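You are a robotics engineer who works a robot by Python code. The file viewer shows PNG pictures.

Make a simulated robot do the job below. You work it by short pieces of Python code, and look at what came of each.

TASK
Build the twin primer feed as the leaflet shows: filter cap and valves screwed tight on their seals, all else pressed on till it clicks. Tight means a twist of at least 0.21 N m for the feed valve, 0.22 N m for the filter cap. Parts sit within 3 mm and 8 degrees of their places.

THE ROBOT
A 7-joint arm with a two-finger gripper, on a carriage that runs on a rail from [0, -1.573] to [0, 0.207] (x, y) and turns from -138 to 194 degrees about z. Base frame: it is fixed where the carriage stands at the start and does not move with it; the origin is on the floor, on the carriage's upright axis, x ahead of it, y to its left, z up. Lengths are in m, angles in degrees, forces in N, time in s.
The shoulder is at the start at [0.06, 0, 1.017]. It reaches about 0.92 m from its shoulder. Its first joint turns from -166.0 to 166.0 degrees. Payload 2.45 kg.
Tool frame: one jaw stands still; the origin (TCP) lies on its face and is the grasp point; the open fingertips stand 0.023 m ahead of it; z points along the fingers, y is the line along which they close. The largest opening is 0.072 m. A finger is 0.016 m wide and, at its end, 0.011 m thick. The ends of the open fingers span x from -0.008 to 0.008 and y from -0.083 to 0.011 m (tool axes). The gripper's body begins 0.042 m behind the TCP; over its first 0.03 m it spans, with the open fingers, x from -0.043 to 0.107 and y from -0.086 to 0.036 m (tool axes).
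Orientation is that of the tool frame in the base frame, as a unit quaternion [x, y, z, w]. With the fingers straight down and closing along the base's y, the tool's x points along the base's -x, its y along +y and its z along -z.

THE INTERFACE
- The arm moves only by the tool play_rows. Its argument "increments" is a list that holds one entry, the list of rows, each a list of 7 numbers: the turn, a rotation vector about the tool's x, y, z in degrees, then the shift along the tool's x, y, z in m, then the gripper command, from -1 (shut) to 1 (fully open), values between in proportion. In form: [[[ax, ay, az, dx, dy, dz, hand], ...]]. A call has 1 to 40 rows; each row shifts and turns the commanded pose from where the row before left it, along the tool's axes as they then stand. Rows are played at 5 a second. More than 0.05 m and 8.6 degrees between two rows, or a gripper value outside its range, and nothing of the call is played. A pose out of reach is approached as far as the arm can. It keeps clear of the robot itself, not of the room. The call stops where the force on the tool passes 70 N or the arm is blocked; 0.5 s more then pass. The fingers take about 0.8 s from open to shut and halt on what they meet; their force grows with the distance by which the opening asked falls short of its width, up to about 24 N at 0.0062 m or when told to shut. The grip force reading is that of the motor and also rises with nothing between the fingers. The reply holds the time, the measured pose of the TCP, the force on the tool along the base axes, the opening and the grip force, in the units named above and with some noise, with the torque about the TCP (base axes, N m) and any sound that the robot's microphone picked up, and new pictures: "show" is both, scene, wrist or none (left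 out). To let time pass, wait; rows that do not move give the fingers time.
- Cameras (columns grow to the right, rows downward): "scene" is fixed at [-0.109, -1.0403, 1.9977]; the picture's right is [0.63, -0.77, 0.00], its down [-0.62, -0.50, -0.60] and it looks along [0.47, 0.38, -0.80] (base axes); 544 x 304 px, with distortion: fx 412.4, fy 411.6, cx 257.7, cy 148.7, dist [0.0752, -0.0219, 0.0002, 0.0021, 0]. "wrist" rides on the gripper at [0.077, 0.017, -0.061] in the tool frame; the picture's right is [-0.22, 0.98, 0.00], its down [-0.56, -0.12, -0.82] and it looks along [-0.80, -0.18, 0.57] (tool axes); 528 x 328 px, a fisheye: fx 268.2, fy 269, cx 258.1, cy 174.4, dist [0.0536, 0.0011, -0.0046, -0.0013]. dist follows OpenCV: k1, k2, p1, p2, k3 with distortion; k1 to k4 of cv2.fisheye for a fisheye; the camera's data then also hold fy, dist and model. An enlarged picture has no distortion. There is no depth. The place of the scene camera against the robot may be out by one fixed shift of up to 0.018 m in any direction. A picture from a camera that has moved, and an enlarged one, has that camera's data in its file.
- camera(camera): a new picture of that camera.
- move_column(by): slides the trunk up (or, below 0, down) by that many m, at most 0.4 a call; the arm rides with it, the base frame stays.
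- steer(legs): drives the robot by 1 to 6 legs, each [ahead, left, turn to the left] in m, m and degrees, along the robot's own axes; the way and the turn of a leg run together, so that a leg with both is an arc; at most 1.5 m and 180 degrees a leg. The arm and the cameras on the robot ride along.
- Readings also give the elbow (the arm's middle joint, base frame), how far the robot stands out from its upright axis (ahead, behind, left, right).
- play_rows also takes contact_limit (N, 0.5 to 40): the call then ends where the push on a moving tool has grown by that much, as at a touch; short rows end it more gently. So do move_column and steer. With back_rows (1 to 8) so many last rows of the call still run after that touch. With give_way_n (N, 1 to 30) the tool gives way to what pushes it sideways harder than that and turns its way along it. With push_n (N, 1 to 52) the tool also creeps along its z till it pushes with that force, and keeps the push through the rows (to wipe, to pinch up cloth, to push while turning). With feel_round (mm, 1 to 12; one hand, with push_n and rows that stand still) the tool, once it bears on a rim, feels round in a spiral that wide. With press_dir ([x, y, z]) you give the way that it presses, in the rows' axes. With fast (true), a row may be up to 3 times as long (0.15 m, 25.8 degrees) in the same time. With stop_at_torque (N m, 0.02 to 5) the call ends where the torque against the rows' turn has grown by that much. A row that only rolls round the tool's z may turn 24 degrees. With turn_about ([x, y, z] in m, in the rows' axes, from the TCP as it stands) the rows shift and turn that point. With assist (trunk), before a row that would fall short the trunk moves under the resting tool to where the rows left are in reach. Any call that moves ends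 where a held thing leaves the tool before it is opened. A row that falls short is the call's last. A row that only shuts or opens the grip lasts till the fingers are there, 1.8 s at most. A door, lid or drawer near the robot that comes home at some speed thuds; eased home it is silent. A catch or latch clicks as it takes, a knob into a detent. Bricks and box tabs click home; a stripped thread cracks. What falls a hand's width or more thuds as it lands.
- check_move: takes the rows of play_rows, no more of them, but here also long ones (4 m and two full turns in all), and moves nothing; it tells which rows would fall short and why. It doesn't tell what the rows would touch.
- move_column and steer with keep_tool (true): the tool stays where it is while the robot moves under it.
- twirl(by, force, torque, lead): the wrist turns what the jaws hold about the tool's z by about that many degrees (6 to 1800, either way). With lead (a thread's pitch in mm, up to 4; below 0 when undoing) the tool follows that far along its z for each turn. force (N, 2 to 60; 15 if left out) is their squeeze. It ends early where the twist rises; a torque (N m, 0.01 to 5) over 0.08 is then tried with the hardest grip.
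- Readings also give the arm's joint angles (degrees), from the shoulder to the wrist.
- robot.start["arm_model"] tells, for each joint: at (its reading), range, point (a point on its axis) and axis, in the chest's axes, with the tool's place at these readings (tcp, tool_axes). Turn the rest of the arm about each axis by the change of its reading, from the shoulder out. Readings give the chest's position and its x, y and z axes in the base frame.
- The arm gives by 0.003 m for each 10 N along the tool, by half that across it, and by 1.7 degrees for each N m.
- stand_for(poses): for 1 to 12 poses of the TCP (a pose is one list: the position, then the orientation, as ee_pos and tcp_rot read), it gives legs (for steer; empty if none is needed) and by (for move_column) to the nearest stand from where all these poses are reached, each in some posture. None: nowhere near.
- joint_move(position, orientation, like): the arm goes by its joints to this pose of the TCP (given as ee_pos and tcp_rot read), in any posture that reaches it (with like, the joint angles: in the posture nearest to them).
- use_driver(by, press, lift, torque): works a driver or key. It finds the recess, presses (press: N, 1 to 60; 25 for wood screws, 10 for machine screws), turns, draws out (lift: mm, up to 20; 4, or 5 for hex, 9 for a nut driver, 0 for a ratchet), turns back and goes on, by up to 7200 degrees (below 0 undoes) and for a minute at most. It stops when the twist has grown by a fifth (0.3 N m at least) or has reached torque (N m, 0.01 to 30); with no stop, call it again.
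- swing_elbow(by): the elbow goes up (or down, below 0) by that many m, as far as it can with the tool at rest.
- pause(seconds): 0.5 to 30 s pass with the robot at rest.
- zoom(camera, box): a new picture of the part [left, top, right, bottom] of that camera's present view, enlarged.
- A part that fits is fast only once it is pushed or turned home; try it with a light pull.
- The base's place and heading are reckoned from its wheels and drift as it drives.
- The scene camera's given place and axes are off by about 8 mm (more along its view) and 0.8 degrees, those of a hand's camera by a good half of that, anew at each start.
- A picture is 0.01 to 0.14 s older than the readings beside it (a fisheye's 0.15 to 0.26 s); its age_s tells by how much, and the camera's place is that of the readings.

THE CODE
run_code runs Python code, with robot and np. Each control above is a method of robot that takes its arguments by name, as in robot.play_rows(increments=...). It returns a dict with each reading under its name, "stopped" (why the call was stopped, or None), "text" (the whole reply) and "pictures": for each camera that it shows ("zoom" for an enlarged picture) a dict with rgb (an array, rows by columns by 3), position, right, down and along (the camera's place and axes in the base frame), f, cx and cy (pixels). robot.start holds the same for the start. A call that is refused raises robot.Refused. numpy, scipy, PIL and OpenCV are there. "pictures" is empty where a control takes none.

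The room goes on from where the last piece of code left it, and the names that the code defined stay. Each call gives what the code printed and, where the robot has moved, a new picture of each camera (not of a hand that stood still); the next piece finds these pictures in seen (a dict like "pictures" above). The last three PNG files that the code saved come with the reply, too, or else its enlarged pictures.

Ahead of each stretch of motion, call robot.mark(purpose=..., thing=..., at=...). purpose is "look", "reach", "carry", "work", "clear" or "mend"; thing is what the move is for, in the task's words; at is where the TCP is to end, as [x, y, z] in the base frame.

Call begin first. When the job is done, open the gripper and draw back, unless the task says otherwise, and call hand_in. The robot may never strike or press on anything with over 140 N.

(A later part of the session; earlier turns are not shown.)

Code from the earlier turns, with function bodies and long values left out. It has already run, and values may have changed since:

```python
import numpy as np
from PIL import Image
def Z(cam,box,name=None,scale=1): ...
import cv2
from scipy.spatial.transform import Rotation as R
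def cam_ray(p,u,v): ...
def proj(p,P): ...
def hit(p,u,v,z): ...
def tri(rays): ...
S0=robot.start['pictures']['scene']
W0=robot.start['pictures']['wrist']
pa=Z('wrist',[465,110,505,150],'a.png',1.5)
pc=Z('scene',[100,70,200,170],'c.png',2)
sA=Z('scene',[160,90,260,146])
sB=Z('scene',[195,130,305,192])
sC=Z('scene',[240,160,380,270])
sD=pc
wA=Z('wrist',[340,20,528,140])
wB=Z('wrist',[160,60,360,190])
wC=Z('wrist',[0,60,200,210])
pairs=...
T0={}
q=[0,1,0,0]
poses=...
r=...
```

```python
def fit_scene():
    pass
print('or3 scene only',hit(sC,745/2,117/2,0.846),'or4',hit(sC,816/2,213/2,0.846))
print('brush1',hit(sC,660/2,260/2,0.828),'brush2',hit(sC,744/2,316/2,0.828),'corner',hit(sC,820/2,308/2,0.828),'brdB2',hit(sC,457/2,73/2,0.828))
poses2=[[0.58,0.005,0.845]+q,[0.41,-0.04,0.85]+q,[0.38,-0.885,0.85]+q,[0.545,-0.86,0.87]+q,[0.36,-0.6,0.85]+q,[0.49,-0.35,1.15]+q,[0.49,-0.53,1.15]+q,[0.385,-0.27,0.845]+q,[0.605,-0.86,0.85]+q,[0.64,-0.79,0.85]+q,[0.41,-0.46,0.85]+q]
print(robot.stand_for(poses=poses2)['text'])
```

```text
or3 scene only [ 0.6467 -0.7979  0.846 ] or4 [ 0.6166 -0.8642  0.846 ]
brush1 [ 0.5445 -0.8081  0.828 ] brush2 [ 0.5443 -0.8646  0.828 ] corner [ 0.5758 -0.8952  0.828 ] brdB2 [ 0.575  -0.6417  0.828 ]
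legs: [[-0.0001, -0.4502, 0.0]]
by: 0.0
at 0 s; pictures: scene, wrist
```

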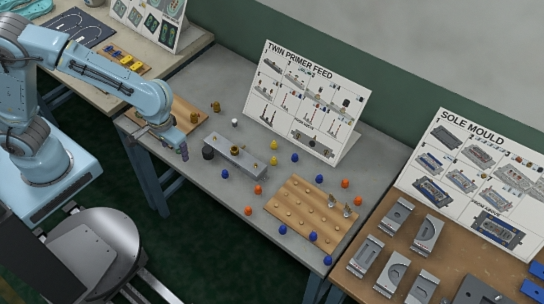

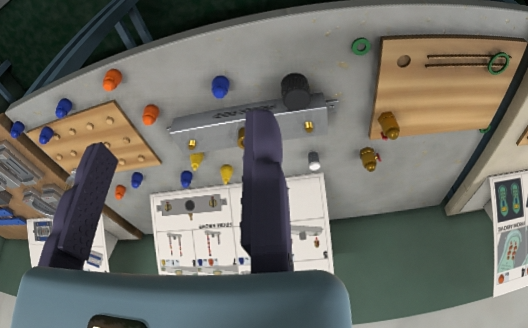

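```python
LOG=[]
ST={'pos':np.array(robot.start['ee_pos']),'R':R.from_quat(robot.start['tcp_rot']),'gap':0.072}
def upd(r,verbose=True):
    ST['pos']=np.array(r['ee_pos']);ST['R']=R.from_quat(r['tcp_rot']);ST['last']=r
    LOG.append({k:v for k,v in r.items() if k!='pictures'})
    if verbose: show(r)
    return r
def yaw_of(Rm):
    m=Rm.as_matrix(); return np.degrees(np.arctan2(-m[0,1],m[1,1]))
def show(r):
    Rm=R.from_quat(r['tcp_rot']);zt=Rm.as_matrix()[:,2]
    std=('time_s','ee_pos','tcp_rot','wrist_force','torque','finger_gap','grasp_force','joint angles','elbow','trunk travel','robot x','stands out','chest')
    extra=[l for l in r['text'].split('\n') if not l.startswith(std)]
    print('t%.1f'%r['time_s'],np.array(r['ee_pos']),'yaw %.1f tilt(%.2f,%.2f)'%(yaw_of(Rm),np.degrees(zt[0]),np.degrees(zt[1])),'F',r['wrist_force'],'T',r['torque'],'gap',r['finger_gap'],'gf',r['grasp_force'],'J',r['joint angles'],'| stop:',r['stopped'],extra)
def Rdown(yaw): return R.from_euler('z',yaw,degrees=True)*R.from_quat([0,1,0,0])
def hand(g): return float(np.clip(g/0.072*2-1,-1,1))
robot.mark(purpose='reach',thing='small seal',at=[0.284,-0.392,1.071])
r=robot.steer(legs=[[0,-0.45,0]],keep_tool=True);print(r['text']);upd(r)
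```

```text
time_s: 9.6
ee_pos: [0.2852, -0.3942, 1.0702]
tcp_rot: [-0.001, 1.0, 0.0, 0.0]
wrist_force: [-0.1, -0.9, -0.5]
torque: [0.01, 0.03, 0.0]
finger_gap: 0.072
grasp_force: 0.0
joint angles: [36.9, -17.4, 40.9, 140.2, -3.1, 63.3, -22.8]
elbow: [0.001, -0.3767, 1.4147]
trunk travel left (down, up): [-0.5, 0.09]
robot x, y, heading: [-0.003, -0.4519, 0.0]
stands out: [0.342, 0.228, 0.87, 1.331]
chest position: [0.0014, -0.4521, 1.018]
chest axes: [[1.0, 0.0023, 0.0], [-0.0023, 1.0, -0.0001], [0.0, 0.0001, 1.0]]
t9.6 [ 0.2852 -0.3942  1.0702] yaw 0.1 tilt(0.00,0.00) F [-0.1, -0.9, -0.5] T [0.01, 0.03, 0.0] gap 0.072 gf 0.0 J [36.9, -17.4, 40.9, 140.2, -3.1, 63.3, -22.8] | stop: None []
at 10 s; pictures: scene, wrist
```

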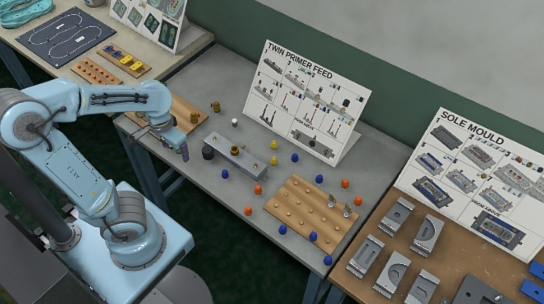

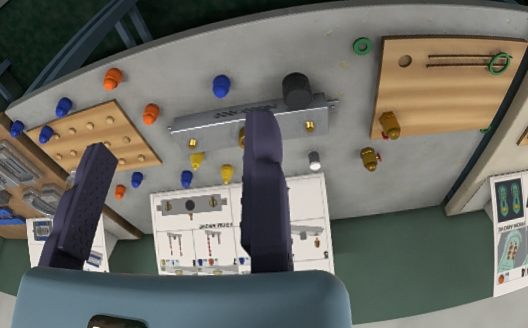

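```python
ps=[]
for i in range(6):
    r=robot.camera(camera='wrist');p=r['pictures']['wrist'];ps.append(np.r_[p['position'],p['along'],p['right']])
print(r.keys(),r['text']);print(np.array(ps))
f1=Z('wrist',[225,95,305,175],'a.png',2)
f2=Z('wrist',[60,130,140,210],'b.png',2)
f3=Z('scene',[125,105,205,170],'c.png',2)
Rt=ST['R'].as_matrix()
print('cam in tool',Rt.T@(f1['position']-ST['pos']),Rt.T@f1['right'],Rt.T@f1['down'],Rt.T@f1['along'])
Rt0=R.from_quat(robot.start['tcp_rot']).as_matrix()
print('cam in tool',Rt0.T@(W0['position']-np.array(robot.start['ee_pos'])),Rt0.T@W0['right'],Rt0.T@W0['down'],Rt0.T@W0['along'])
for pt in ([0.008,0,0.023],[-0.008,0,0.023],[0.008,0.011,0.023],[0,0,0]): print(pt,proj(f1,ST['pos']+Rt@pt)*2)
for pt in ([0.008,-0.072,0.023],[-0.008,-0.072,0.023],[0.008,-0.083,0.023]): print(pt,proj(f2,ST['pos']+Rt@pt)*2)
```

```text
dict_keys(['stopped', 'text', 'taken', 'pictures']) taken
[[ 0.2077 -0.3779  1.1319  0.8008 -0.1763 -0.5724  0.2156  0.9765  0.0009]
 [ 0.2077 -0.3779  1.1319  0.8008 -0.1763 -0.5724  0.2156  0.9765  0.0009]
 [ 0.2077 -0.3779  1.1319  0.8008 -0.1763 -0.5724  0.2156  0.9765  0.0009]
 [ 0.2077 -0.3779  1.1319  0.8008 -0.1763 -0.5724  0.2156  0.9765  0.0009]
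 [ 0.2077 -0.3779  1.1319  0.8008 -0.1763 -0.5724  0.2156  0.9765  0.0009]
 [ 0.2077 -0.3779  1.1319  0.8008 -0.1763 -0.5724  0.2156  0.9765  0.0009]]
cam in tool [ 0.0775  0.0165 -0.0617] [-0.2176  0.9761 -0.0009] [-0.5586 -0.1252 -0.82  ] [-0.8004 -0.1779  0.5724]
cam in tool [ 0.0775  0.0164 -0.0601] [-0.217   0.9761 -0.0013] [-0.5612 -0.1258 -0.8181] [-0.7987 -0.1768  0.5751]
[0.008, 0, 0.023] [[402.754  130.9973]]
[-0.008, 0, 0.023] [[505.9244 484.8375]]
[0.008, 0.011, 0.023] [[752.7449  68.9457]]
[0, 0, 0] [[460.8033 867.4627]]
[0.008, -0.072, 0.023] [[729.0588 164.8692]]
[-0.008, -0.072, 0.023] [[940.6139 375.0424]]
[0.008, -0.083, 0.023] [[530.3981 200.0908]]
at 10 s; pictures: a.png, b.png, c.png
```

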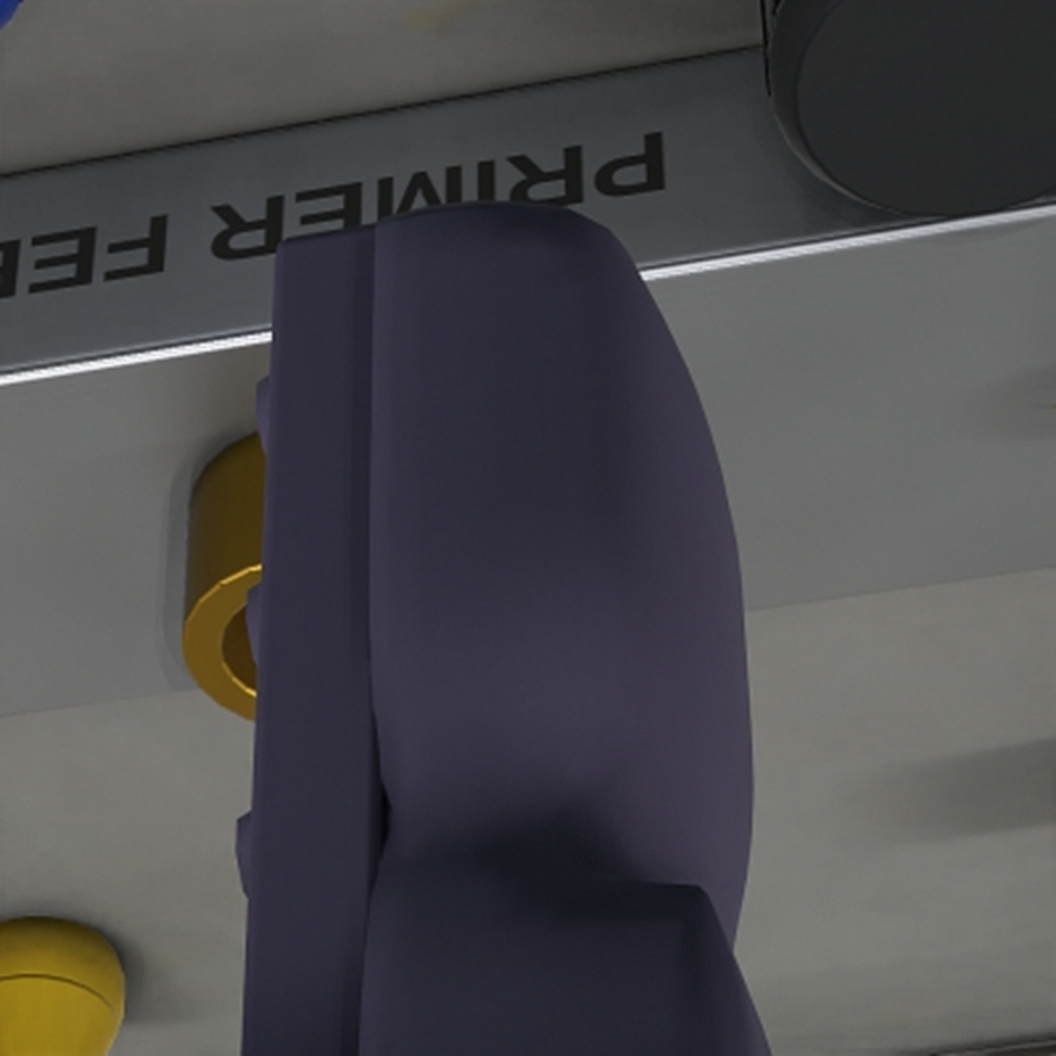

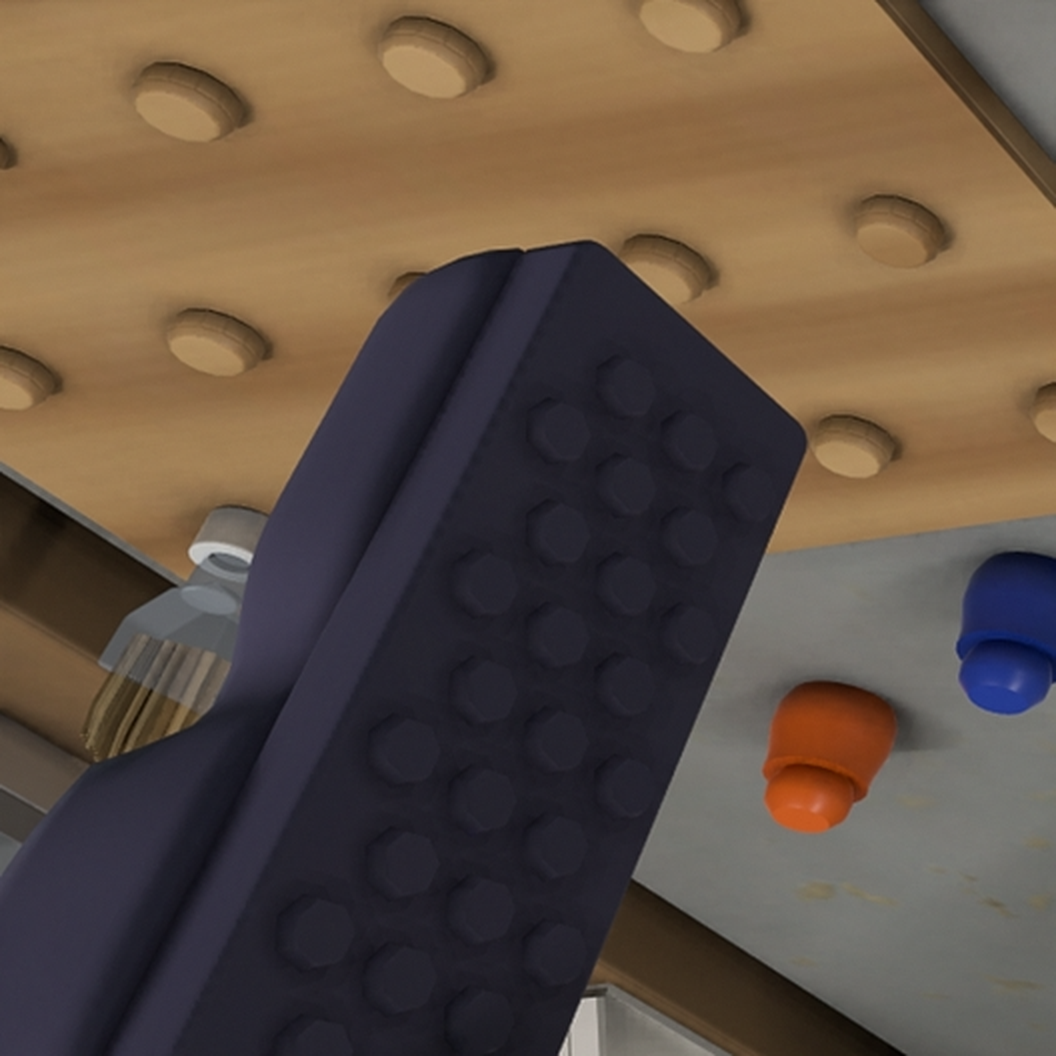

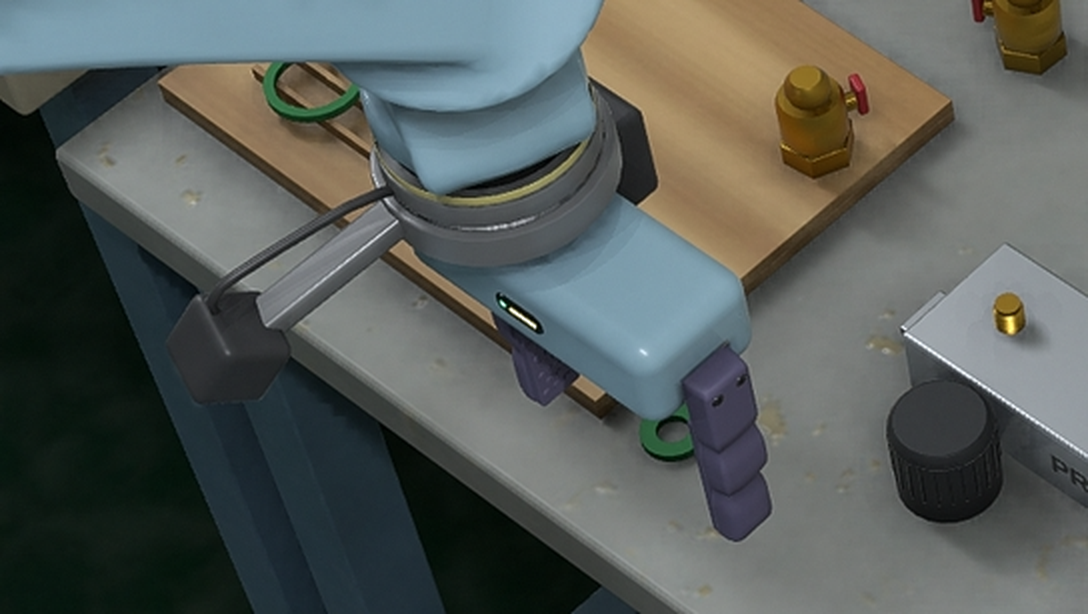

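```python
from scipy.spatial.transform import Slerp
CMD={'pos':np.array([0.2852,-0.3942,1.0702]),'R':Rdown(0.1),'gap':0.072}
def rows_from(poses,start=None):
    p0,R0=(CMD['pos'],CMD['R']) if start is None else start
    rows=[]
    for p,Rm,g in poses:
        d=R0.inv().apply(p-p0);a=np.degrees((R0.inv()*Rm).as_rotvec())
        rows.append([float(x) for x in (*a,*d,hand(g))]);p0,R0=p,Rm
    return rows
def plan(wps,Rg=None,gap=None,v=0.04,w=8.0,blend=0.03,rspan=(0,1),gspan=(0,1),acc=0.014,vend=0.0):
    """smooth path through the way points; v in m per row"""
    P=[CMD['pos']]+[np.array(x,float) for x in wps]
    pts=[P[0]]
    for i in range(1,len(P)-1):
        a,b,c=P[i-1],P[i],P[i+1]
        la,lc=np.linalg.norm(b-a),np.linalg.norm(c-b)
        if la<1e-6 or lc<1e-6: continue
        ba=min(blend,la*0.5);bc=min(blend,lc*0.5)
        s=b+(a-b)/la*ba;e=b+(c-b)/lc*bc
        for t in np.linspace(0,1,15): pts.append((1-t)**2*s+2*t*(1-t)*b+t*t*e)
    pts.append(P[-1]);pts=np.array(pts)
    S=np.r_[0,np.cumsum(np.linalg.norm(np.diff(pts,axis=0),axis=1))];L=S[-1]
    Rg=CMD['R'] if Rg is None else Rg; gap=CMD['gap'] if gap is None else gap
    rv=(CMD['R'].inv()*Rg).as_rotvec();ang=np.degrees(np.linalg.norm(rv))
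    for n in range(1,200):
        k=np.arange(n);nr=max(v/acc,1.)
        sp=np.minimum(np.minimum((k+1)/nr,(n-k)/nr+vend),1);u=np.cumsum(sp)/sp.sum()
        ur=np.clip((u-rspan[0])/(rspan[1]-rspan[0]),0,1)
        du=np.diff(np.r_[0,u]);dr=np.diff(np.r_[0,ur])
        if du.max()*L<=v+1e-9 and du[0]*L<=acc*1.01 and dr.max()*ang<=w: break
    ug=np.clip((u-gspan[0])/(gspan[1]-gspan[0]),0,1)
    out=[]
    for a,b,c in zip(u,ur,ug):
        p=np.array([np.interp(a*L,S,pts[:,j]) for j in range(3)]) if L>0 else pts[0]
        out.append((p,CMD['R']*R.from_rotvec(rv*b),CMD['gap']+(gap-CMD['gap'])*c))
    return out
def play(poses,verbose=True,**kw):
    r=None
    for i in range(0,len(poses),40):
        ch=poses[i:i+40]
        r=robot.play_rows(increments=[rows_from(ch)],**kw);upd(r,verbose)
        CMD['pos'],CMD['R'],CMD['gap']=ch[-1][0].copy(),ch[-1][1],ch[-1][2]
        if r['stopped']: break
    return r
def go(wps,Rg=None,gap=None,kw={},**k): return play(plan(wps,Rg,gap,**k),**kw)
def check(poses): return robot.check_move(increments=[rows_from(poses)])['text']
VIEWS=[]
def wcam():
    return robot.camera(camera='wrist')['pictures']['wrist']
def tiles(name):
    """store a set of enlarged wrist pictures at this pose"""
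    w=wcam();T=[]
    for x0 in (20,140,260,380):
        for y0 in (0,130):
            T.append(Z('wrist',[x0,y0,x0+140,y0+140]))
    VIEWS.append({'name':name,'w':w,'T':T,'ee':ST['pos'].copy(),'R':ST['R'],'gap':ST['last']['finger_gap']});return VIEWS[-1]
tiles('stand')
robot.mark(purpose='reach',thing='small seal',at=[0.386,-0.268,0.93])
pl=plan([[0.386,-0.268,0.93]],Rdown(0),0.040);print(len(pl),check(pl))
r=play(pl)
v=tiles('hover_seal1');print(v['w']['position'])
Image.fromarray(v['w']['rgb']).resize((1056,656),Image.LANCZOS).save('a.png')
```

```text
8 every row is in reach
t11.9 [ 0.3837 -0.2659  0.9309] yaw 0.2 tilt(0.00,0.00) F [0.7, -0.4, 0.7] T [0.01, 0.02, -0.02] gap 0.0394 gf 0.1 J [5.0, 27.8, 42.9, 130.0, -44.5, 39.3, 53.8] | stop: None ["joints allow a turn about the tool's z of: [290.0, -240.0]"]
[ 0.3071 -0.25    0.9918]
at 12 s; pictures: scene, wrist, a.png
```

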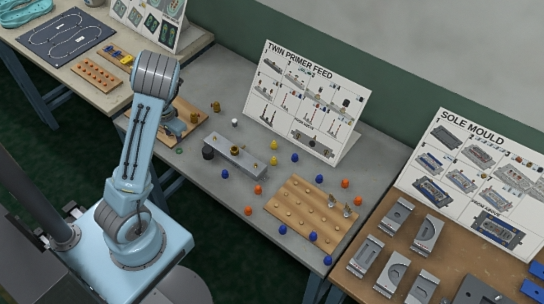

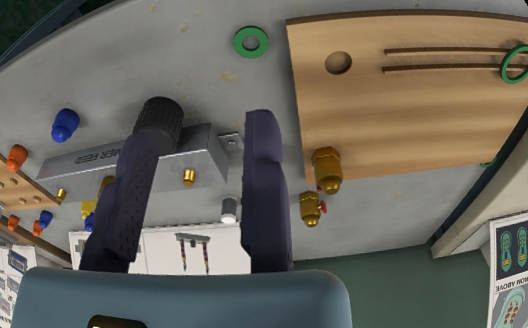

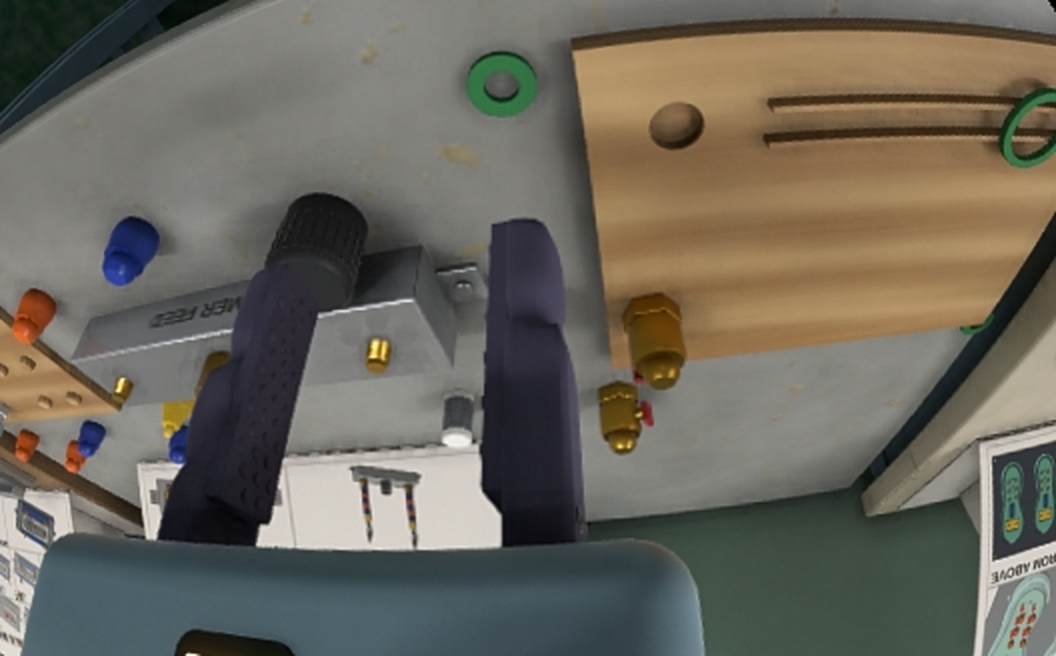

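```python
for vv in VIEWS:
    Rt=vv['R'].as_matrix();w=vv['w'];print(Rt.T@(w['position']-vv['ee']),Rt.T@w['right'],Rt.T@w['down'],Rt.T@w['along'], vv['R'].as_quat())
def camR(p): 
    M=np.array([p['right'],p['down'],p['along']]).T;u,_,vt=np.linalg.svd(M);return u@vt
CAL={'w':np.zeros(6),'s':np.zeros(6)}   # rotation vector (camera axes), shift (camera axes)
def corr(p,c=None):
    kind='s' if p['position'][2]>1.9 else 'w'
    c=CAL[kind] if c is None else c
    Rc=camR(p);Rn=Rc@R.from_rotvec(c[:3]).as_matrix()
    o=dict(p);o['position']=np.array(p['position'])+Rc@c[3:];o['right'],o['down'],o['along']=Rn[:,0],Rn[:,1],Rn[:,2];return o
def sample(pics,P):
    out=np.zeros((len(P),3),np.float32);best=np.full(len(P),-1e9)
    for p in pics:
        c=corr(p);uv=proj(c,P);h,w=p['rgb'].shape[:2]
        z=(P-c['position'])@c['along']
        m=np.minimum(np.minimum(uv[:,0],w-1-uv[:,0]),np.minimum(uv[:,1],h-1-uv[:,1]))
        sc=np.where((m>0)&(z>0),m+(0 if 'dist' in p else 1000),-1e9);s=sc>best
        if s.any():
            from scipy.ndimage import map_coordinates
            for k in range(3): out[s,k]=map_coordinates(p['rgb'][:,:,k].astype(np.float32),[uv[s,1],uv[s,0]],order=1)
            best[s]=sc[s]
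    return out
def ortho(pics,x0,x1,y0,y1,z,res):
    # picture: up = +x, left = +y
    xs=np.arange(x1,x0,-res);ys=np.arange(y1,y0,-res)
    X,Y=np.meshgrid(xs,ys,indexing='ij');P=np.stack([X.ravel(),Y.ravel(),np.full(X.size,z)],1)
    return sample(pics,P).reshape(len(xs),len(ys),3).astype(np.uint8)
o=[ortho(vv['T']+[vv['w']],0.32,0.72,-0.62,0.02,0.822,0.0006) for vv in VIEWS]
Image.fromarray(o[0]).save('a.png');Image.fromarray(o[1]).save('b.png')
```

```text
[ 0.0775  0.0165 -0.0617] [-0.2176  0.9761 -0.0009] [-0.5586 -0.1252 -0.82  ] [-0.8004 -0.1779  0.5724] [-0.001  1.     0.     0.   ]
[ 0.0765  0.0162 -0.0609] [-0.2188  0.9758 -0.0014] [-0.5608 -0.1269 -0.8182] [-0.7985 -0.1782  0.575 ] [-0.002  1.     0.     0.   ]
at 12 s; pictures: a.png, b.png
```

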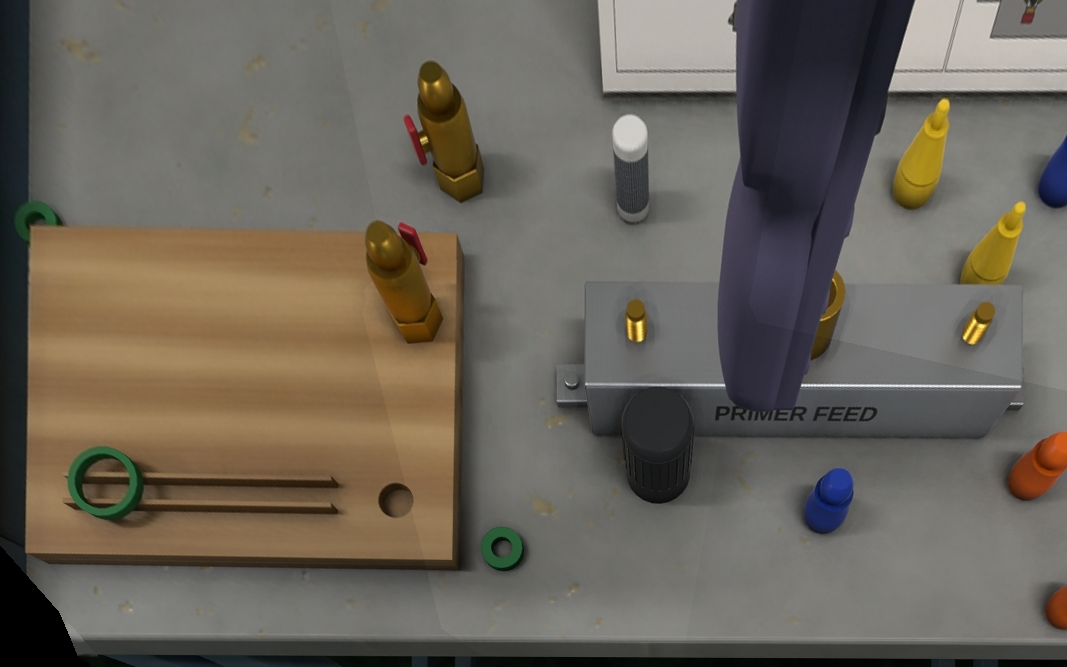

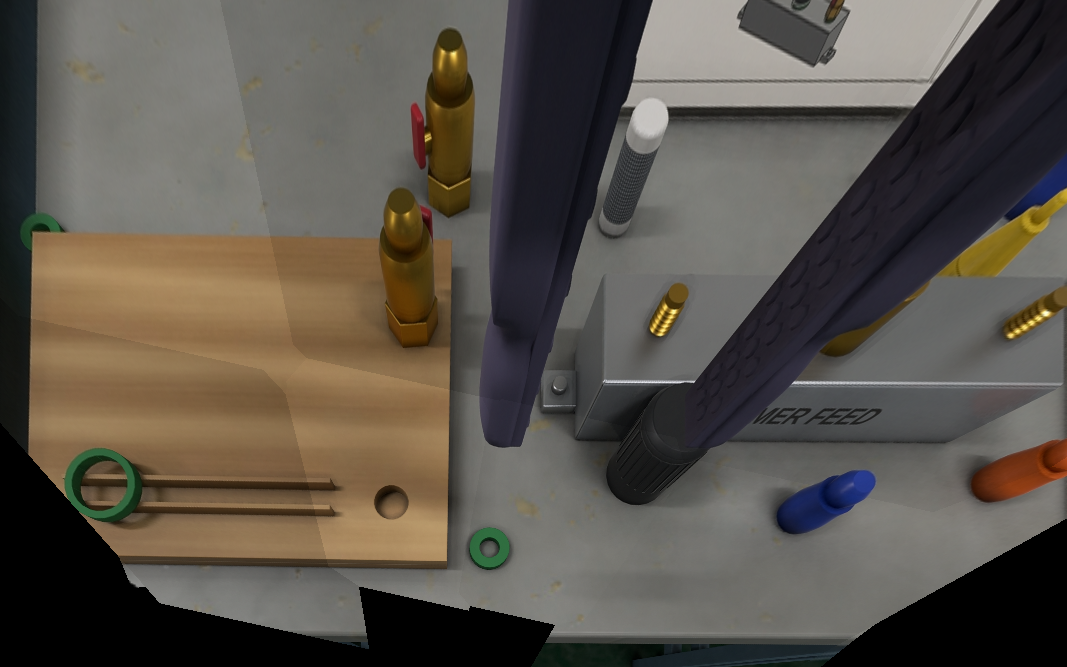

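```python
f4=Z('wrist',[110,115,180,185],'a.png',2)
f5=Z('wrist',[230,95,290,155],'b.png',2)
Z('scene',[165,120,225,165],'c.png',2)
print(f4['f'],f5['f'],f1['f'],f2['f'])
```

```text
1675.1 1969.7 1715.3 1263.7
at 12 s; pictures: a.png, b.png, c.png
```

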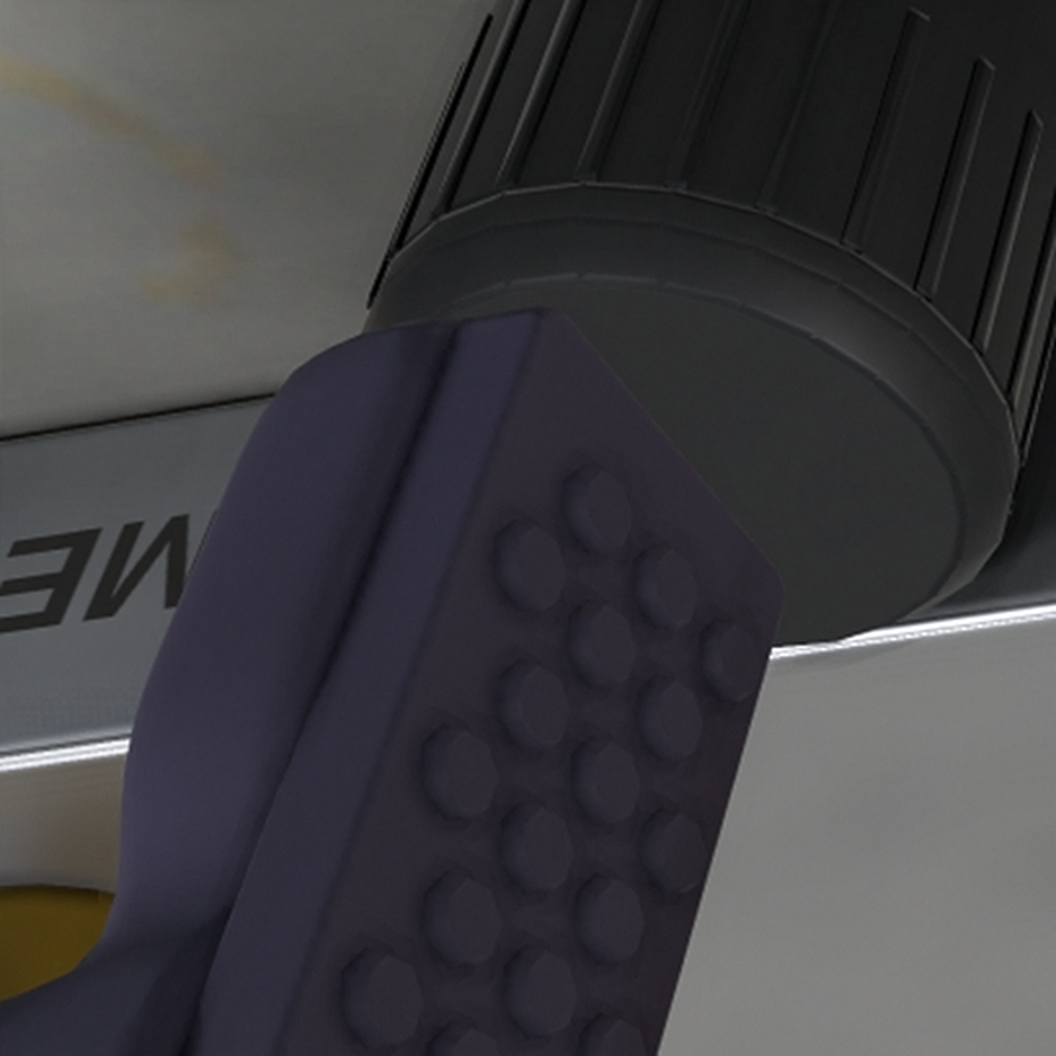

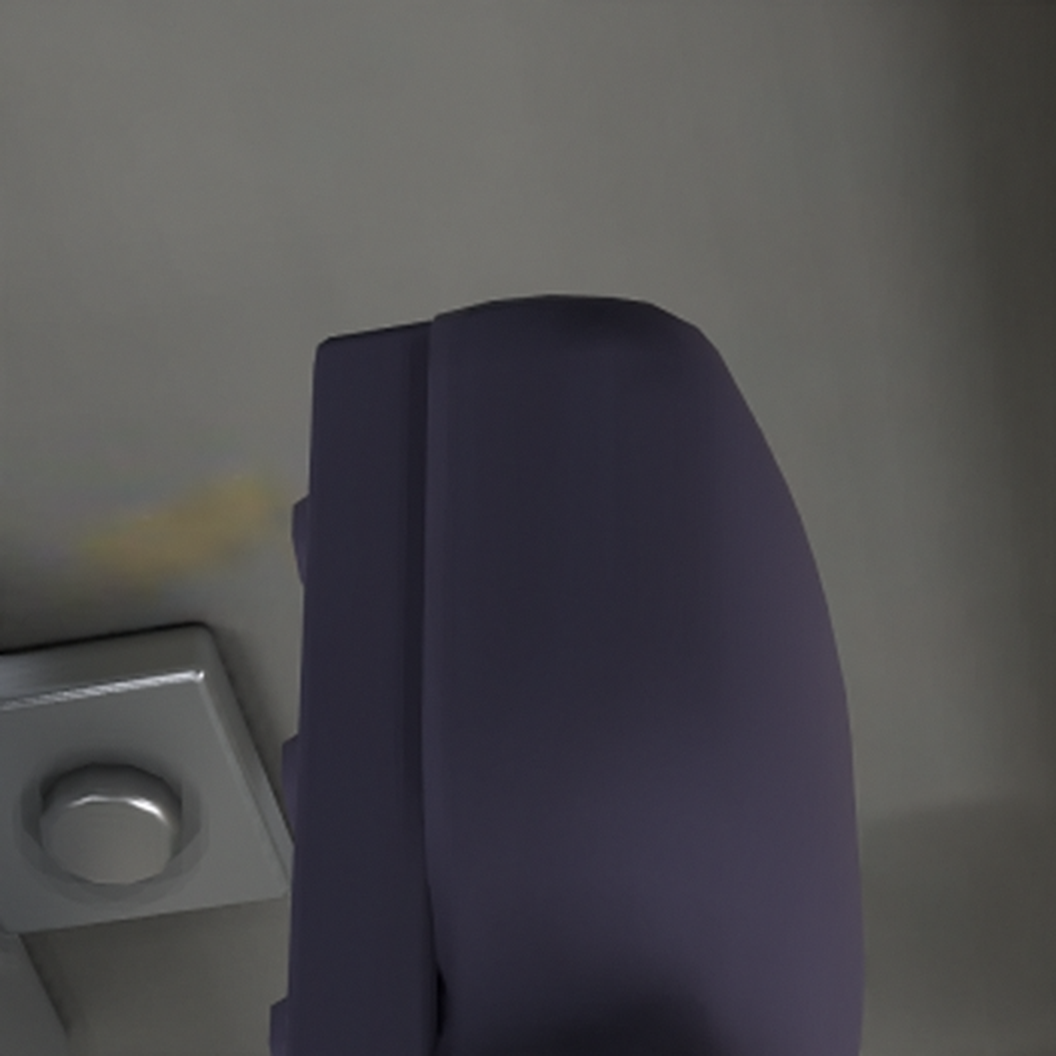

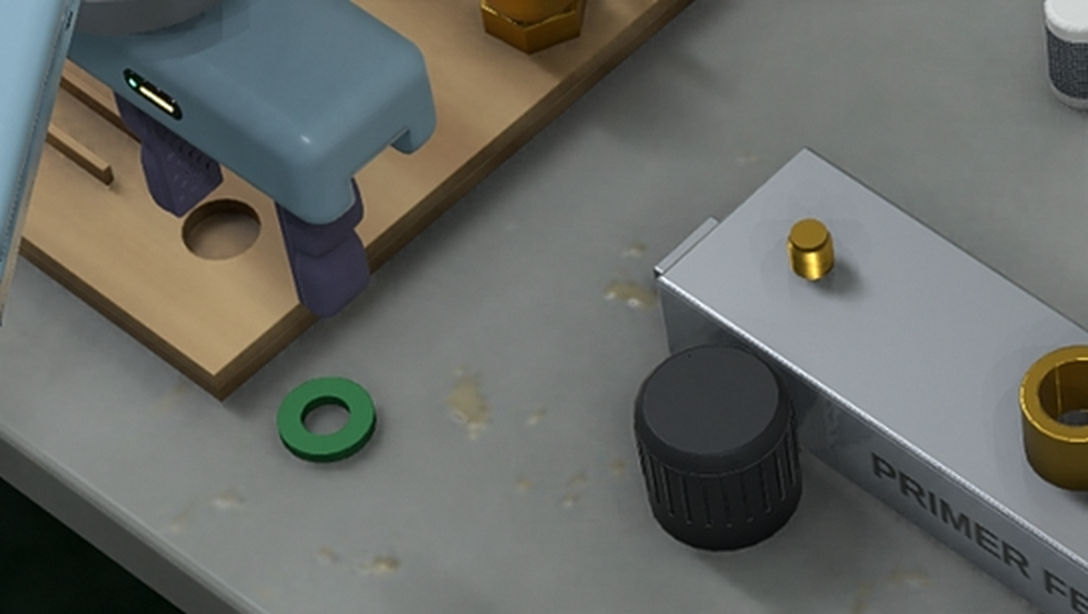

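```python
from scipy.optimize import least_squares
# nominal mount (tool axes)
MR=np.array([[-0.2173,0.9761,-0.0011],[-0.5600,-0.1256,-0.8189],[-0.7995,-0.1773,0.5739]]).T
u_,_,vt_=np.linalg.svd(MR);MR=u_@vt_;MP=np.array([0.0772,0.0165,-0.0609])
def lray(p,u,v,s=2):
    o,d=cam_ray(p,(u+.5)/s-.5,(v+.5)/s-.5);return camR(p).T@d
FING=[] # (name, side, gap, ray)
FING+=[('fx',0,0,lray(f1,277,239)),('fx',0,0,lray(f5,316,340))]
FING+=[('mp',1,0.072,lray(f2,592,238)),('mp',1,0.040,lray(f4,552,303)),('mm',1,0.072,lray(f2,811,434)),('mm',1,0.040,lray(f4,790,590))]
for i,(a,b) in enumerate([((627,384),(602,507)),((750,492),(733,658)),((560,430),(536,566)),((487,583),(465,771)),((625,684),(613,918)),((406,748),(388,999)),((557,739),(545,992))]):
    FING+=[('b%d'%i,1,0.072,lray(f2,*a)),('b%d'%i,1,0.040,lray(f4,*b))]
OBS=[] # (point, view index or 's', ray in camera axes, sigma rad)
PTS={}
def oray(vi,c,r_,z=0.822):
    P=np.array([0.72-r_*0.0006,0.02-c*0.0006,z]);w=VIEWS[vi]['w'];d=P-w['position'];return camR(w).T@(d/np.linalg.norm(d))
man={'st1':((543,505),(526,507)),'st2':((555,421),(540,425)),'st3':((572,592),(555,587)),'st4':((78,50),(83,70)),'st5':((256,63),(252,85)),'st6':((246,127),(243,148)),'st7':((267,191),(264,207)),
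'seal1':((501,547),(489,547)),'hole':((396,500),(391,502)),'bA0':((452,559),(447,562)),'bA1':((457,235),(451,240)),'bA2':((31,226),(32,232)),'c2':((586,385),(604,381)),'c4':((586,283),(605,276)),'studA':((635,307),(677,293)),'boltA':((571,381),(559,383)),'ring':((105,481),(103,483))}
for k,(a,b) in man.items():
    OBS+=[(k,0,oray(0,*a),0.003),(k,1,oray(1,*b),0.003)]
def init_pt(k):
    rs=[]
    for n,vi,d,s in OBS:
        if n==k:
            c=corr(S0 if vi=='s' else VIEWS[vi]['w']);rs.append((c['position'],camR(c)@d))
    return tri(rs)[0]
VD={}
def BA(verbose=True,bench=lambda k:k.startswith('st') and not k.startswith('stud')):
    names=sorted({o[0] for o in OBS if sum(1 for x in OBS if x[0]==o[0])>1 or bench(o[0])})
    for k in names:
        if k not in PTS: PTS[k]=init_pt(k)
    vis=sorted({o[1] for o in OBS if o[1]!='s'});fn=sorted({f[0] for f in FING if f[0].startswith('b')})
    x0=np.r_[CAL['w'],CAL['s'],CAL.get('zb',0.815),0.008,0.023,0.0,np.tile([0,0,0.01],len(fn)),np.zeros(6*len(vis)),np.concatenate([PTS[k] for k in names])]
    i1=16+3*len(fn);i2=i1+6*len(vis)
    ob=[o for o in OBS if o[0] in names]
    CR={vi:camR(S0 if vi=='s' else VIEWS[vi]['w']) for vi in vis+['s']};CP={vi:np.array((S0 if vi=='s' else VIEWS[vi]['w'])['position']) for vi in vis+['s']}
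    pi=np.array([names.index(o[0]) for o in ob]);ci=np.array([(vis+['s']).index(o[1]) for o in ob]);D=np.array([o[2] for o in ob]);SG=np.array([o[3] for o in ob])
    bi=[i for i,k in enumerate(names) if bench(k)]
    def res(x,split=False):
        cw,cs=x[:6],x[6:12];zb,a,L,e=x[12:16];fp=x[16:i1].reshape(-1,3);dv=x[i1:i2].reshape(-1,6);P=x[i2:].reshape(-1,3)
        Rw=R.from_rotvec(cw[:3]).as_matrix();Rs=[];Ps=[]
        for j,vi in enumerate(vis):
            Rs.append(R.from_rotvec(dv[j,:3]).as_matrix()@CR[vi]@Rw);Ps.append(CP[vi]+CR[vi]@cw[3:]+dv[j,3:])
        Rs.append(CR['s']@R.from_rotvec(cs[:3]).as_matrix());Ps.append(CP['s']+CR['s']@cs[3:])
        Rs=np.array(Rs);Ps=np.array(Ps)
        d=np.einsum('nji,nj->ni',Rs[ci],P[pi]-Ps[ci]);d/=np.linalg.norm(d,axis=1)[:,None]
        r1=(d-D)/SG[:,None]
        r2=[]
        for n,side,g,ray in FING:
            if n=='fx':p=np.array([a,e,L])
            elif n=='mp':p=np.array([a,-g-e,L])
            elif n=='mm':p=np.array([-a,-g-e,L])
            else:
                p=fp[fn.index(n)]*[1,0,1]+[0,-g+fp[0,1],0]
            d=(MR@Rw).T@(p-MP-MR@cw[3:]);r2.append((d/np.linalg.norm(d)-ray)/0.0015)
        r2=np.array(r2)
        r3=np.r_[cw[:3]/0.01,cw[3:]/0.005,cs[:3]/0.02,cs[3:]/0.02,(a-0.008)/0.0005,(L-0.023)/0.0005,e/0.0004,fp[:,1]/0.0005,(dv[:,:3]/0.0012).ravel(),(dv[:,3:]/0.0003).ravel(),(P[bi,2]-zb)/0.0002]
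        if split: return r1,r2
        return np.r_[r1.ravel(),r2.ravel(),r3]
    s=least_squares(res,x0,loss='soft_l1',x_scale=0.001);x=s.x
    CAL['w'],CAL['s'],CAL['zb']=x[:6],x[6:12],x[12]
    for k,p in zip(names,x[i2:].reshape(-1,3)):PTS[k]=p
    for j,vi in enumerate(vis): VD[vi]=x[i1:i2].reshape(-1,6)[j]
    r1,r2=res(x,True);sd=np.sqrt(np.diag(np.linalg.pinv(s.jac.T@s.jac)))
    if verbose:
        print('wrist rot deg',np.degrees(x[:3]),'shift tool',MR@x[3:6],'sd',np.degrees(sd[:3]),sd[3:6]);print('scene',np.degrees(x[6:9]),x[9:12]);print('zb,a,L,e',x[12:16],sd[12:16])
        print('rms',np.sqrt((r1**2).sum(1).mean()),np.sqrt((r2**2).sum(1).mean()),'bad',[(o[0],o[1],round(float(np.linalg.norm(q_)),1)) for o,q_ in zip(ob,r1) if np.linalg.norm(q_)>2.5])
        print('view dev',{vi:(np.round(np.degrees(d[:3]),2).tolist(),np.round(d[3:]*1000,1).tolist()) for vi,d in VD.items()})
BA()
for k,p in PTS.items():print(k,p)
```

```text
wrist rot deg [-0.0248  0.0184 -0.3159] shift tool [ 0.0156  0.0166 -0.0135] sd [0.2494 0.2965 0.1322] [0.0007 0.0008 0.0017]
scene [ 0. -0. -0.] [-0.  0.  0.]
zb,a,L,e [0.8164 0.0093 0.023  0.0084] [0.0028 0.0002 0.0005 0.0004]
rms 0.395828518312203 0.33313125709479435 bad []
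view dev {0: ([0.01, 0.0, 0.03], [-0.0, 0.0, 0.0]), 1: ([-0.0, -0.0, -0.02], [0.0, -0.0, -0.0])}
bA0 [ 0.3707 -0.2322  0.8278]
bA1 [ 0.5716 -0.2341  0.8279]
bA2 [0.5725 0.0246 0.8291]
boltA [ 0.4873 -0.3037  0.8235]
c2 [ 0.4586 -0.3174  0.8515]
c4 [ 0.5151 -0.3174  0.8522]
hole [ 0.4099 -0.1963  0.8248]
ring [ 0.4056 -0.0396  0.846 ]
seal1 [ 0.3843 -0.2596  0.8195]
st1 [ 0.4128 -0.2849  0.8164]
st2 [ 0.4671 -0.2935  0.8164]
st3 [ 0.359  -0.3041  0.8164]
st4 [0.6999 0.0101 0.8164]
st5 [ 0.6921 -0.1017  0.8164]
st6 [ 0.6508 -0.0957  0.8164]
st7 [ 0.611  -0.1096  0.8164]
studA [ 0.4877 -0.346   0.8654]
at 12 s; pictures: none, as the robot has not moved
```

```python
for n in sorted({f[0] for f in FING}):
    fs=[f for f in FING if f[0]==n]
    if n=='fx':
        for f in fs:
            d=MR@f[3];print(n,MP+d*(0.023-MP[2])/d[2])
        continue
    X,e=tri([(MP+[0,f[2],0],MR@f[3]) for f in fs]);print(n,X,np.round(e,5),[ (MP+(MR@f[3])*(0.023-MP[2])/(MR@f[3])[2]) for f in fs] if n[0]=='m' else '')
```

```text
b0 [-0.0113 -0.0242  0.0302] [0.0001 0.0001] 
b1 [-0.0215 -0.0242  0.0301] [0.0001 0.0001] 
b2 [-0.0087 -0.024   0.0248] [0.0001 0.0001] 
b3 [-0.0088 -0.0242  0.0148] [0.0001 0.0001] 
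b4 [-0.0188 -0.0242  0.0148] [0.0001 0.0001] 
b5 [-0.0088 -0.0242  0.0047] [0.0001 0.0001] 
b6 [-0.0163 -0.0242  0.0097] [0.0001 0.0001] 
fx [ 0.0053 -0.0046  0.023 ]
fx [ 0.0053 -0.0046  0.023 ]
mm [-0.0248 -0.0251  0.037 ] [0.0002 0.0002] [array([-0.0099, -0.0807,  0.023 ]), array([-0.0105, -0.0535,  0.023 ])]
mp [-0.0064 -0.0253  0.0372] [0.0001 0.0001] [array([ 0.0058, -0.0808,  0.023 ]), array([ 0.0056, -0.0535,  0.023 ])]
at 12 s; pictures: none, as the robot has not moved
```

```python
r=robot.pause(seconds=0.5);upd(r)
f6=Z('wrist',[110,115,180,185],'a.png',2)
print({a:b for a,b in f6.items() if a!='rgb'});print({a:b for a,b in f4.items() if a!='rgb'})
g1=Z('scene',[165,120,195,148],'b.png',2)
```

```text
t12.5 [ 0.3836 -0.2662  0.931 ] yaw 0.2 tilt(0.00,0.00) F [-0.7, 0.1, 0.0] T [0.03, -0.01, -0.02] gap 0.0394 gf 0.0 J [5.0, 27.8, 42.9, 130.0, -44.5, 39.3, 53.8] | stop: None ['mean force: [-0.21, 0.39, 0.18]']
{'position': array([ 0.3071, -0.2502,  0.9919]), 'right': array([0.2151, 0.9766, 0.0013]), 'down': array([ 0.5614, -0.1248,  0.8181]), 'along': array([ 0.799 , -0.1753, -0.5751]), 'f': 1675.1, 'cx': 1027.9, 'cy': 433.3, 'age_s': 0.242}
{'position': array([ 0.3071, -0.25  ,  0.9918]), 'right': array([0.2149, 0.9767, 0.0014]), 'down': array([ 0.5613, -0.1247,  0.8182]), 'along': array([ 0.7992, -0.175 , -0.575 ]), 'f': 1675.1, 'cx': 1027.9, 'cy': 433.3, 'age_s': 0.232}
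at 12 s; pictures: scene, wrist, a.png, b.png
```

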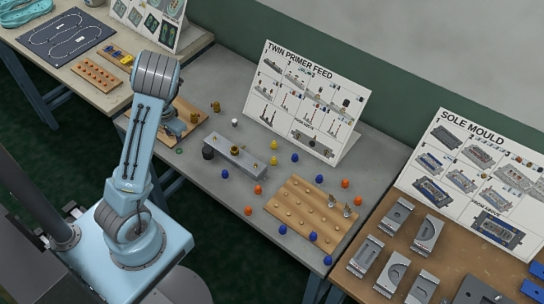

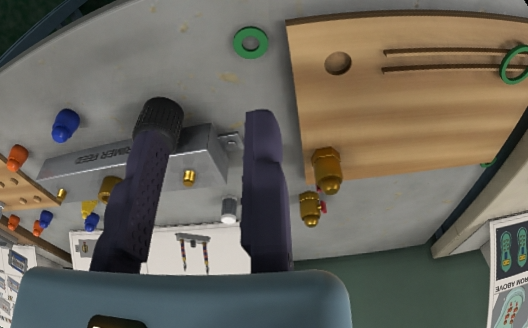

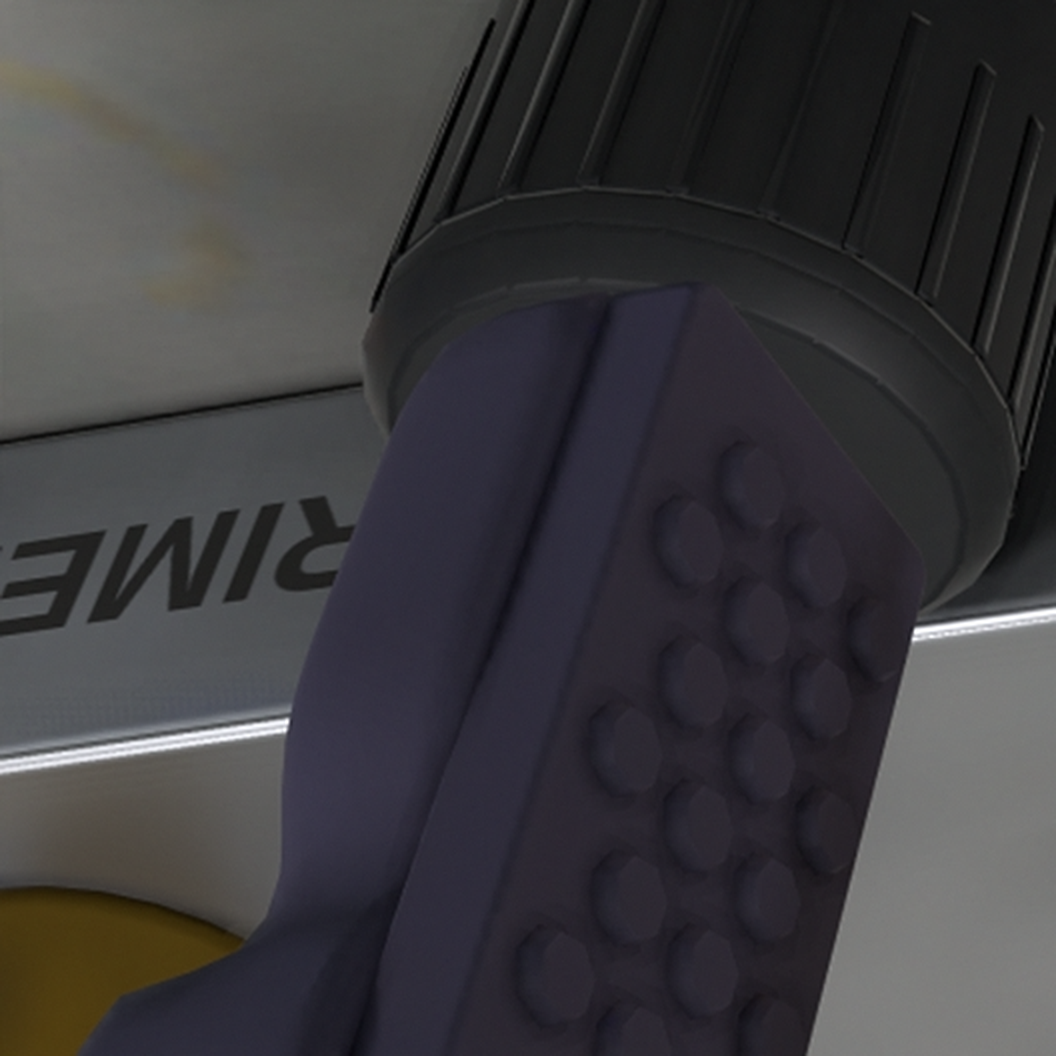

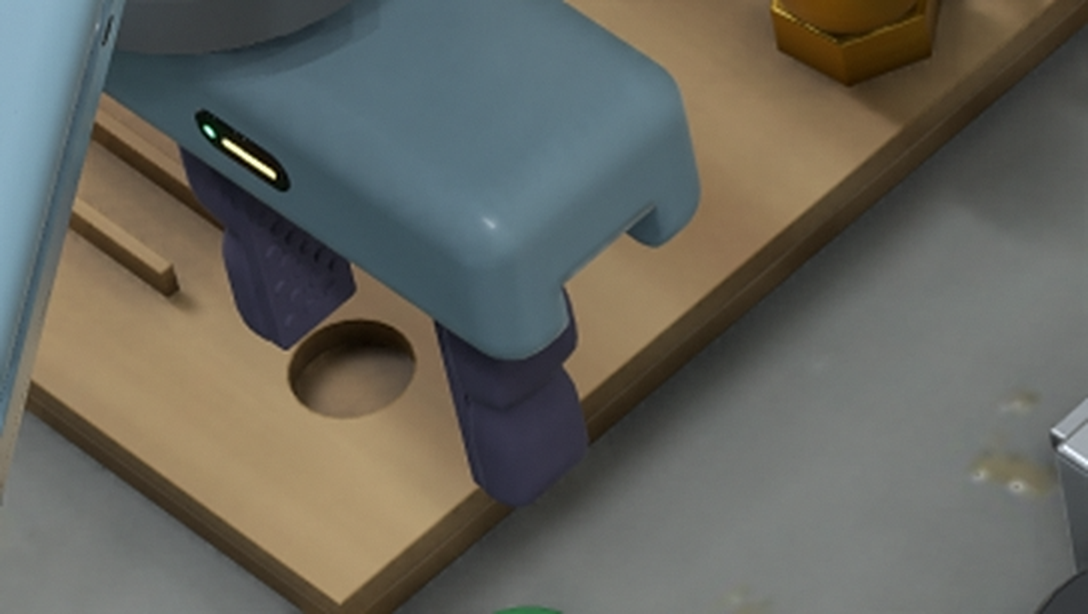

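```python
VIEWS.pop();tiles('hover_seal1')
FING=[('fx',0,0,lray(f1,277,239)),('fx',0,0,lray(f5,316,340))]
FING+=[('mp',1,0.072,lray(f2,592,238)),('mp',1,0.0394,lray(f6,705,281)),('mm',1,0.072,lray(f2,811,434)),('mm',1,0.0394,lray(f6,926,562))]
for i,(a,b) in enumerate([((627,384),(757,483)),((690,440),(820,563)),((560,430),(694,541)),((487,583),(629,747)),((625,684),(769,897)),((406,748),(560,976)),((557,739),(706,970))]):
    FING+=[('b%d'%i,1,0.072,lray(f2,*a)),('b%d'%i,1,0.0394,lray(f6,*b))]
CAL['w']=np.zeros(6);PTS.clear();BA()
SCN=[Z('scene',[x,y,x+90,y+51]) for x,y in [(150,80),(160,125),(195,130),(195,165),(240,130),(245,175),(290,165),(290,205),(255,210),(285,235)]]
def patch(pics,P,r,res):
    n=int(r/res);g=np.arange(-n,n+1)*res;X,Y=np.meshgrid(-g,-g,indexing='ij')
    return sample(pics,np.stack([P[0]+X.ravel(),P[1]+Y.ravel(),np.full(X.size,P[2])],1)).reshape(2*n+1,2*n+1,3)
def pics_of(vi): return SCN if vi=='s' else VIEWS[vi]['T']+[VIEWS[vi]['w']]
def match(P,ref,vi,r=0.012,s=0.006,res=0.0002):
    a=patch(pics_of(ref),P,r,res);b=patch(pics_of(vi),P,r+s,res)
    f=lambda im:(cv2.GaussianBlur(im,(0,0),1.5)-cv2.GaussianBlur(im,(0,0),15))
    m=cv2.matchTemplate(f(b),f(a),cv2.TM_CCOEFF_NORMED);i,j=np.unravel_index(m.argmax(),m.shape);c=(m.shape[0]-1)/2
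    if min(i,j)<1 or max(i,j)>m.shape[0]-2: return None,0
    di=0.5*(m[i-1,j]-m[i+1,j])/(m[i-1,j]-2*m[i,j]+m[i+1,j]);dj=0.5*(m[i,j-1]-m[i,j+1])/(m[i,j-1]-2*m[i,j]+m[i,j+1])
    return P+np.array([-(i+di-c)*res,-(j+dj-c)*res,0]),m.max()
def toray(vi,P):
    c=corr(S0 if vi=='s' else VIEWS[vi]['w']);d=camR(c).T@(P-c['position']);return d/np.linalg.norm(d)
o=[ortho(pics_of(vi),0.32,0.72,-0.62,0.02,CAL['zb'],0.0006) for vi in (0,1,'s')]
for n,im in zip('abc',o):Image.fromarray(im).save(n+'.png')
for k,p in PTS.items():print(k,p)
```

```text
wrist rot deg [-0.0185  0.129  -0.2783] shift tool [0.001  0.0054 0.0018] sd [0.2478 0.2832 0.1232] [0.0005 0.0007 0.0012]
scene [0. 0. 0.] [-0. -0. -0.]
zb,a,L,e [0.8019 0.0077 0.023  0.0013] [0.0026 0.0001 0.0005 0.0002]
rms 0.3780807295774101 0.260007805464455 bad []
view dev {0: ([0.0, 0.01, 0.02], [-0.0, 0.0, -0.0]), 1: ([0.0, -0.01, -0.01], [0.0, -0.0, 0.0])}
bA0 [ 0.385  -0.2432  0.8137]
bA1 [ 0.5854 -0.2448  0.8134]
bA2 [0.587  0.014  0.8144]
boltA [ 0.5014 -0.3143  0.8089]
c2 [ 0.4728 -0.328   0.8368]
c4 [ 0.5292 -0.328   0.8374]
hole [ 0.4237 -0.2075  0.811 ]
ring [ 0.4223 -0.0468  0.828 ]
seal1 [ 0.3985 -0.2704  0.8051]
st1 [ 0.427  -0.2956  0.8019]
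st2 [ 0.4812 -0.3041  0.8019]
st3 [ 0.3734 -0.3148  0.8019]
st4 [ 0.714  -0.0006  0.8019]
st5 [ 0.706  -0.1125  0.8019]
st6 [ 0.6646 -0.1065  0.8019]
st7 [ 0.625  -0.1205  0.8019]
studA [ 0.502  -0.3566  0.8505]
at 12 s; pictures: a.png, b.png, c.png
```

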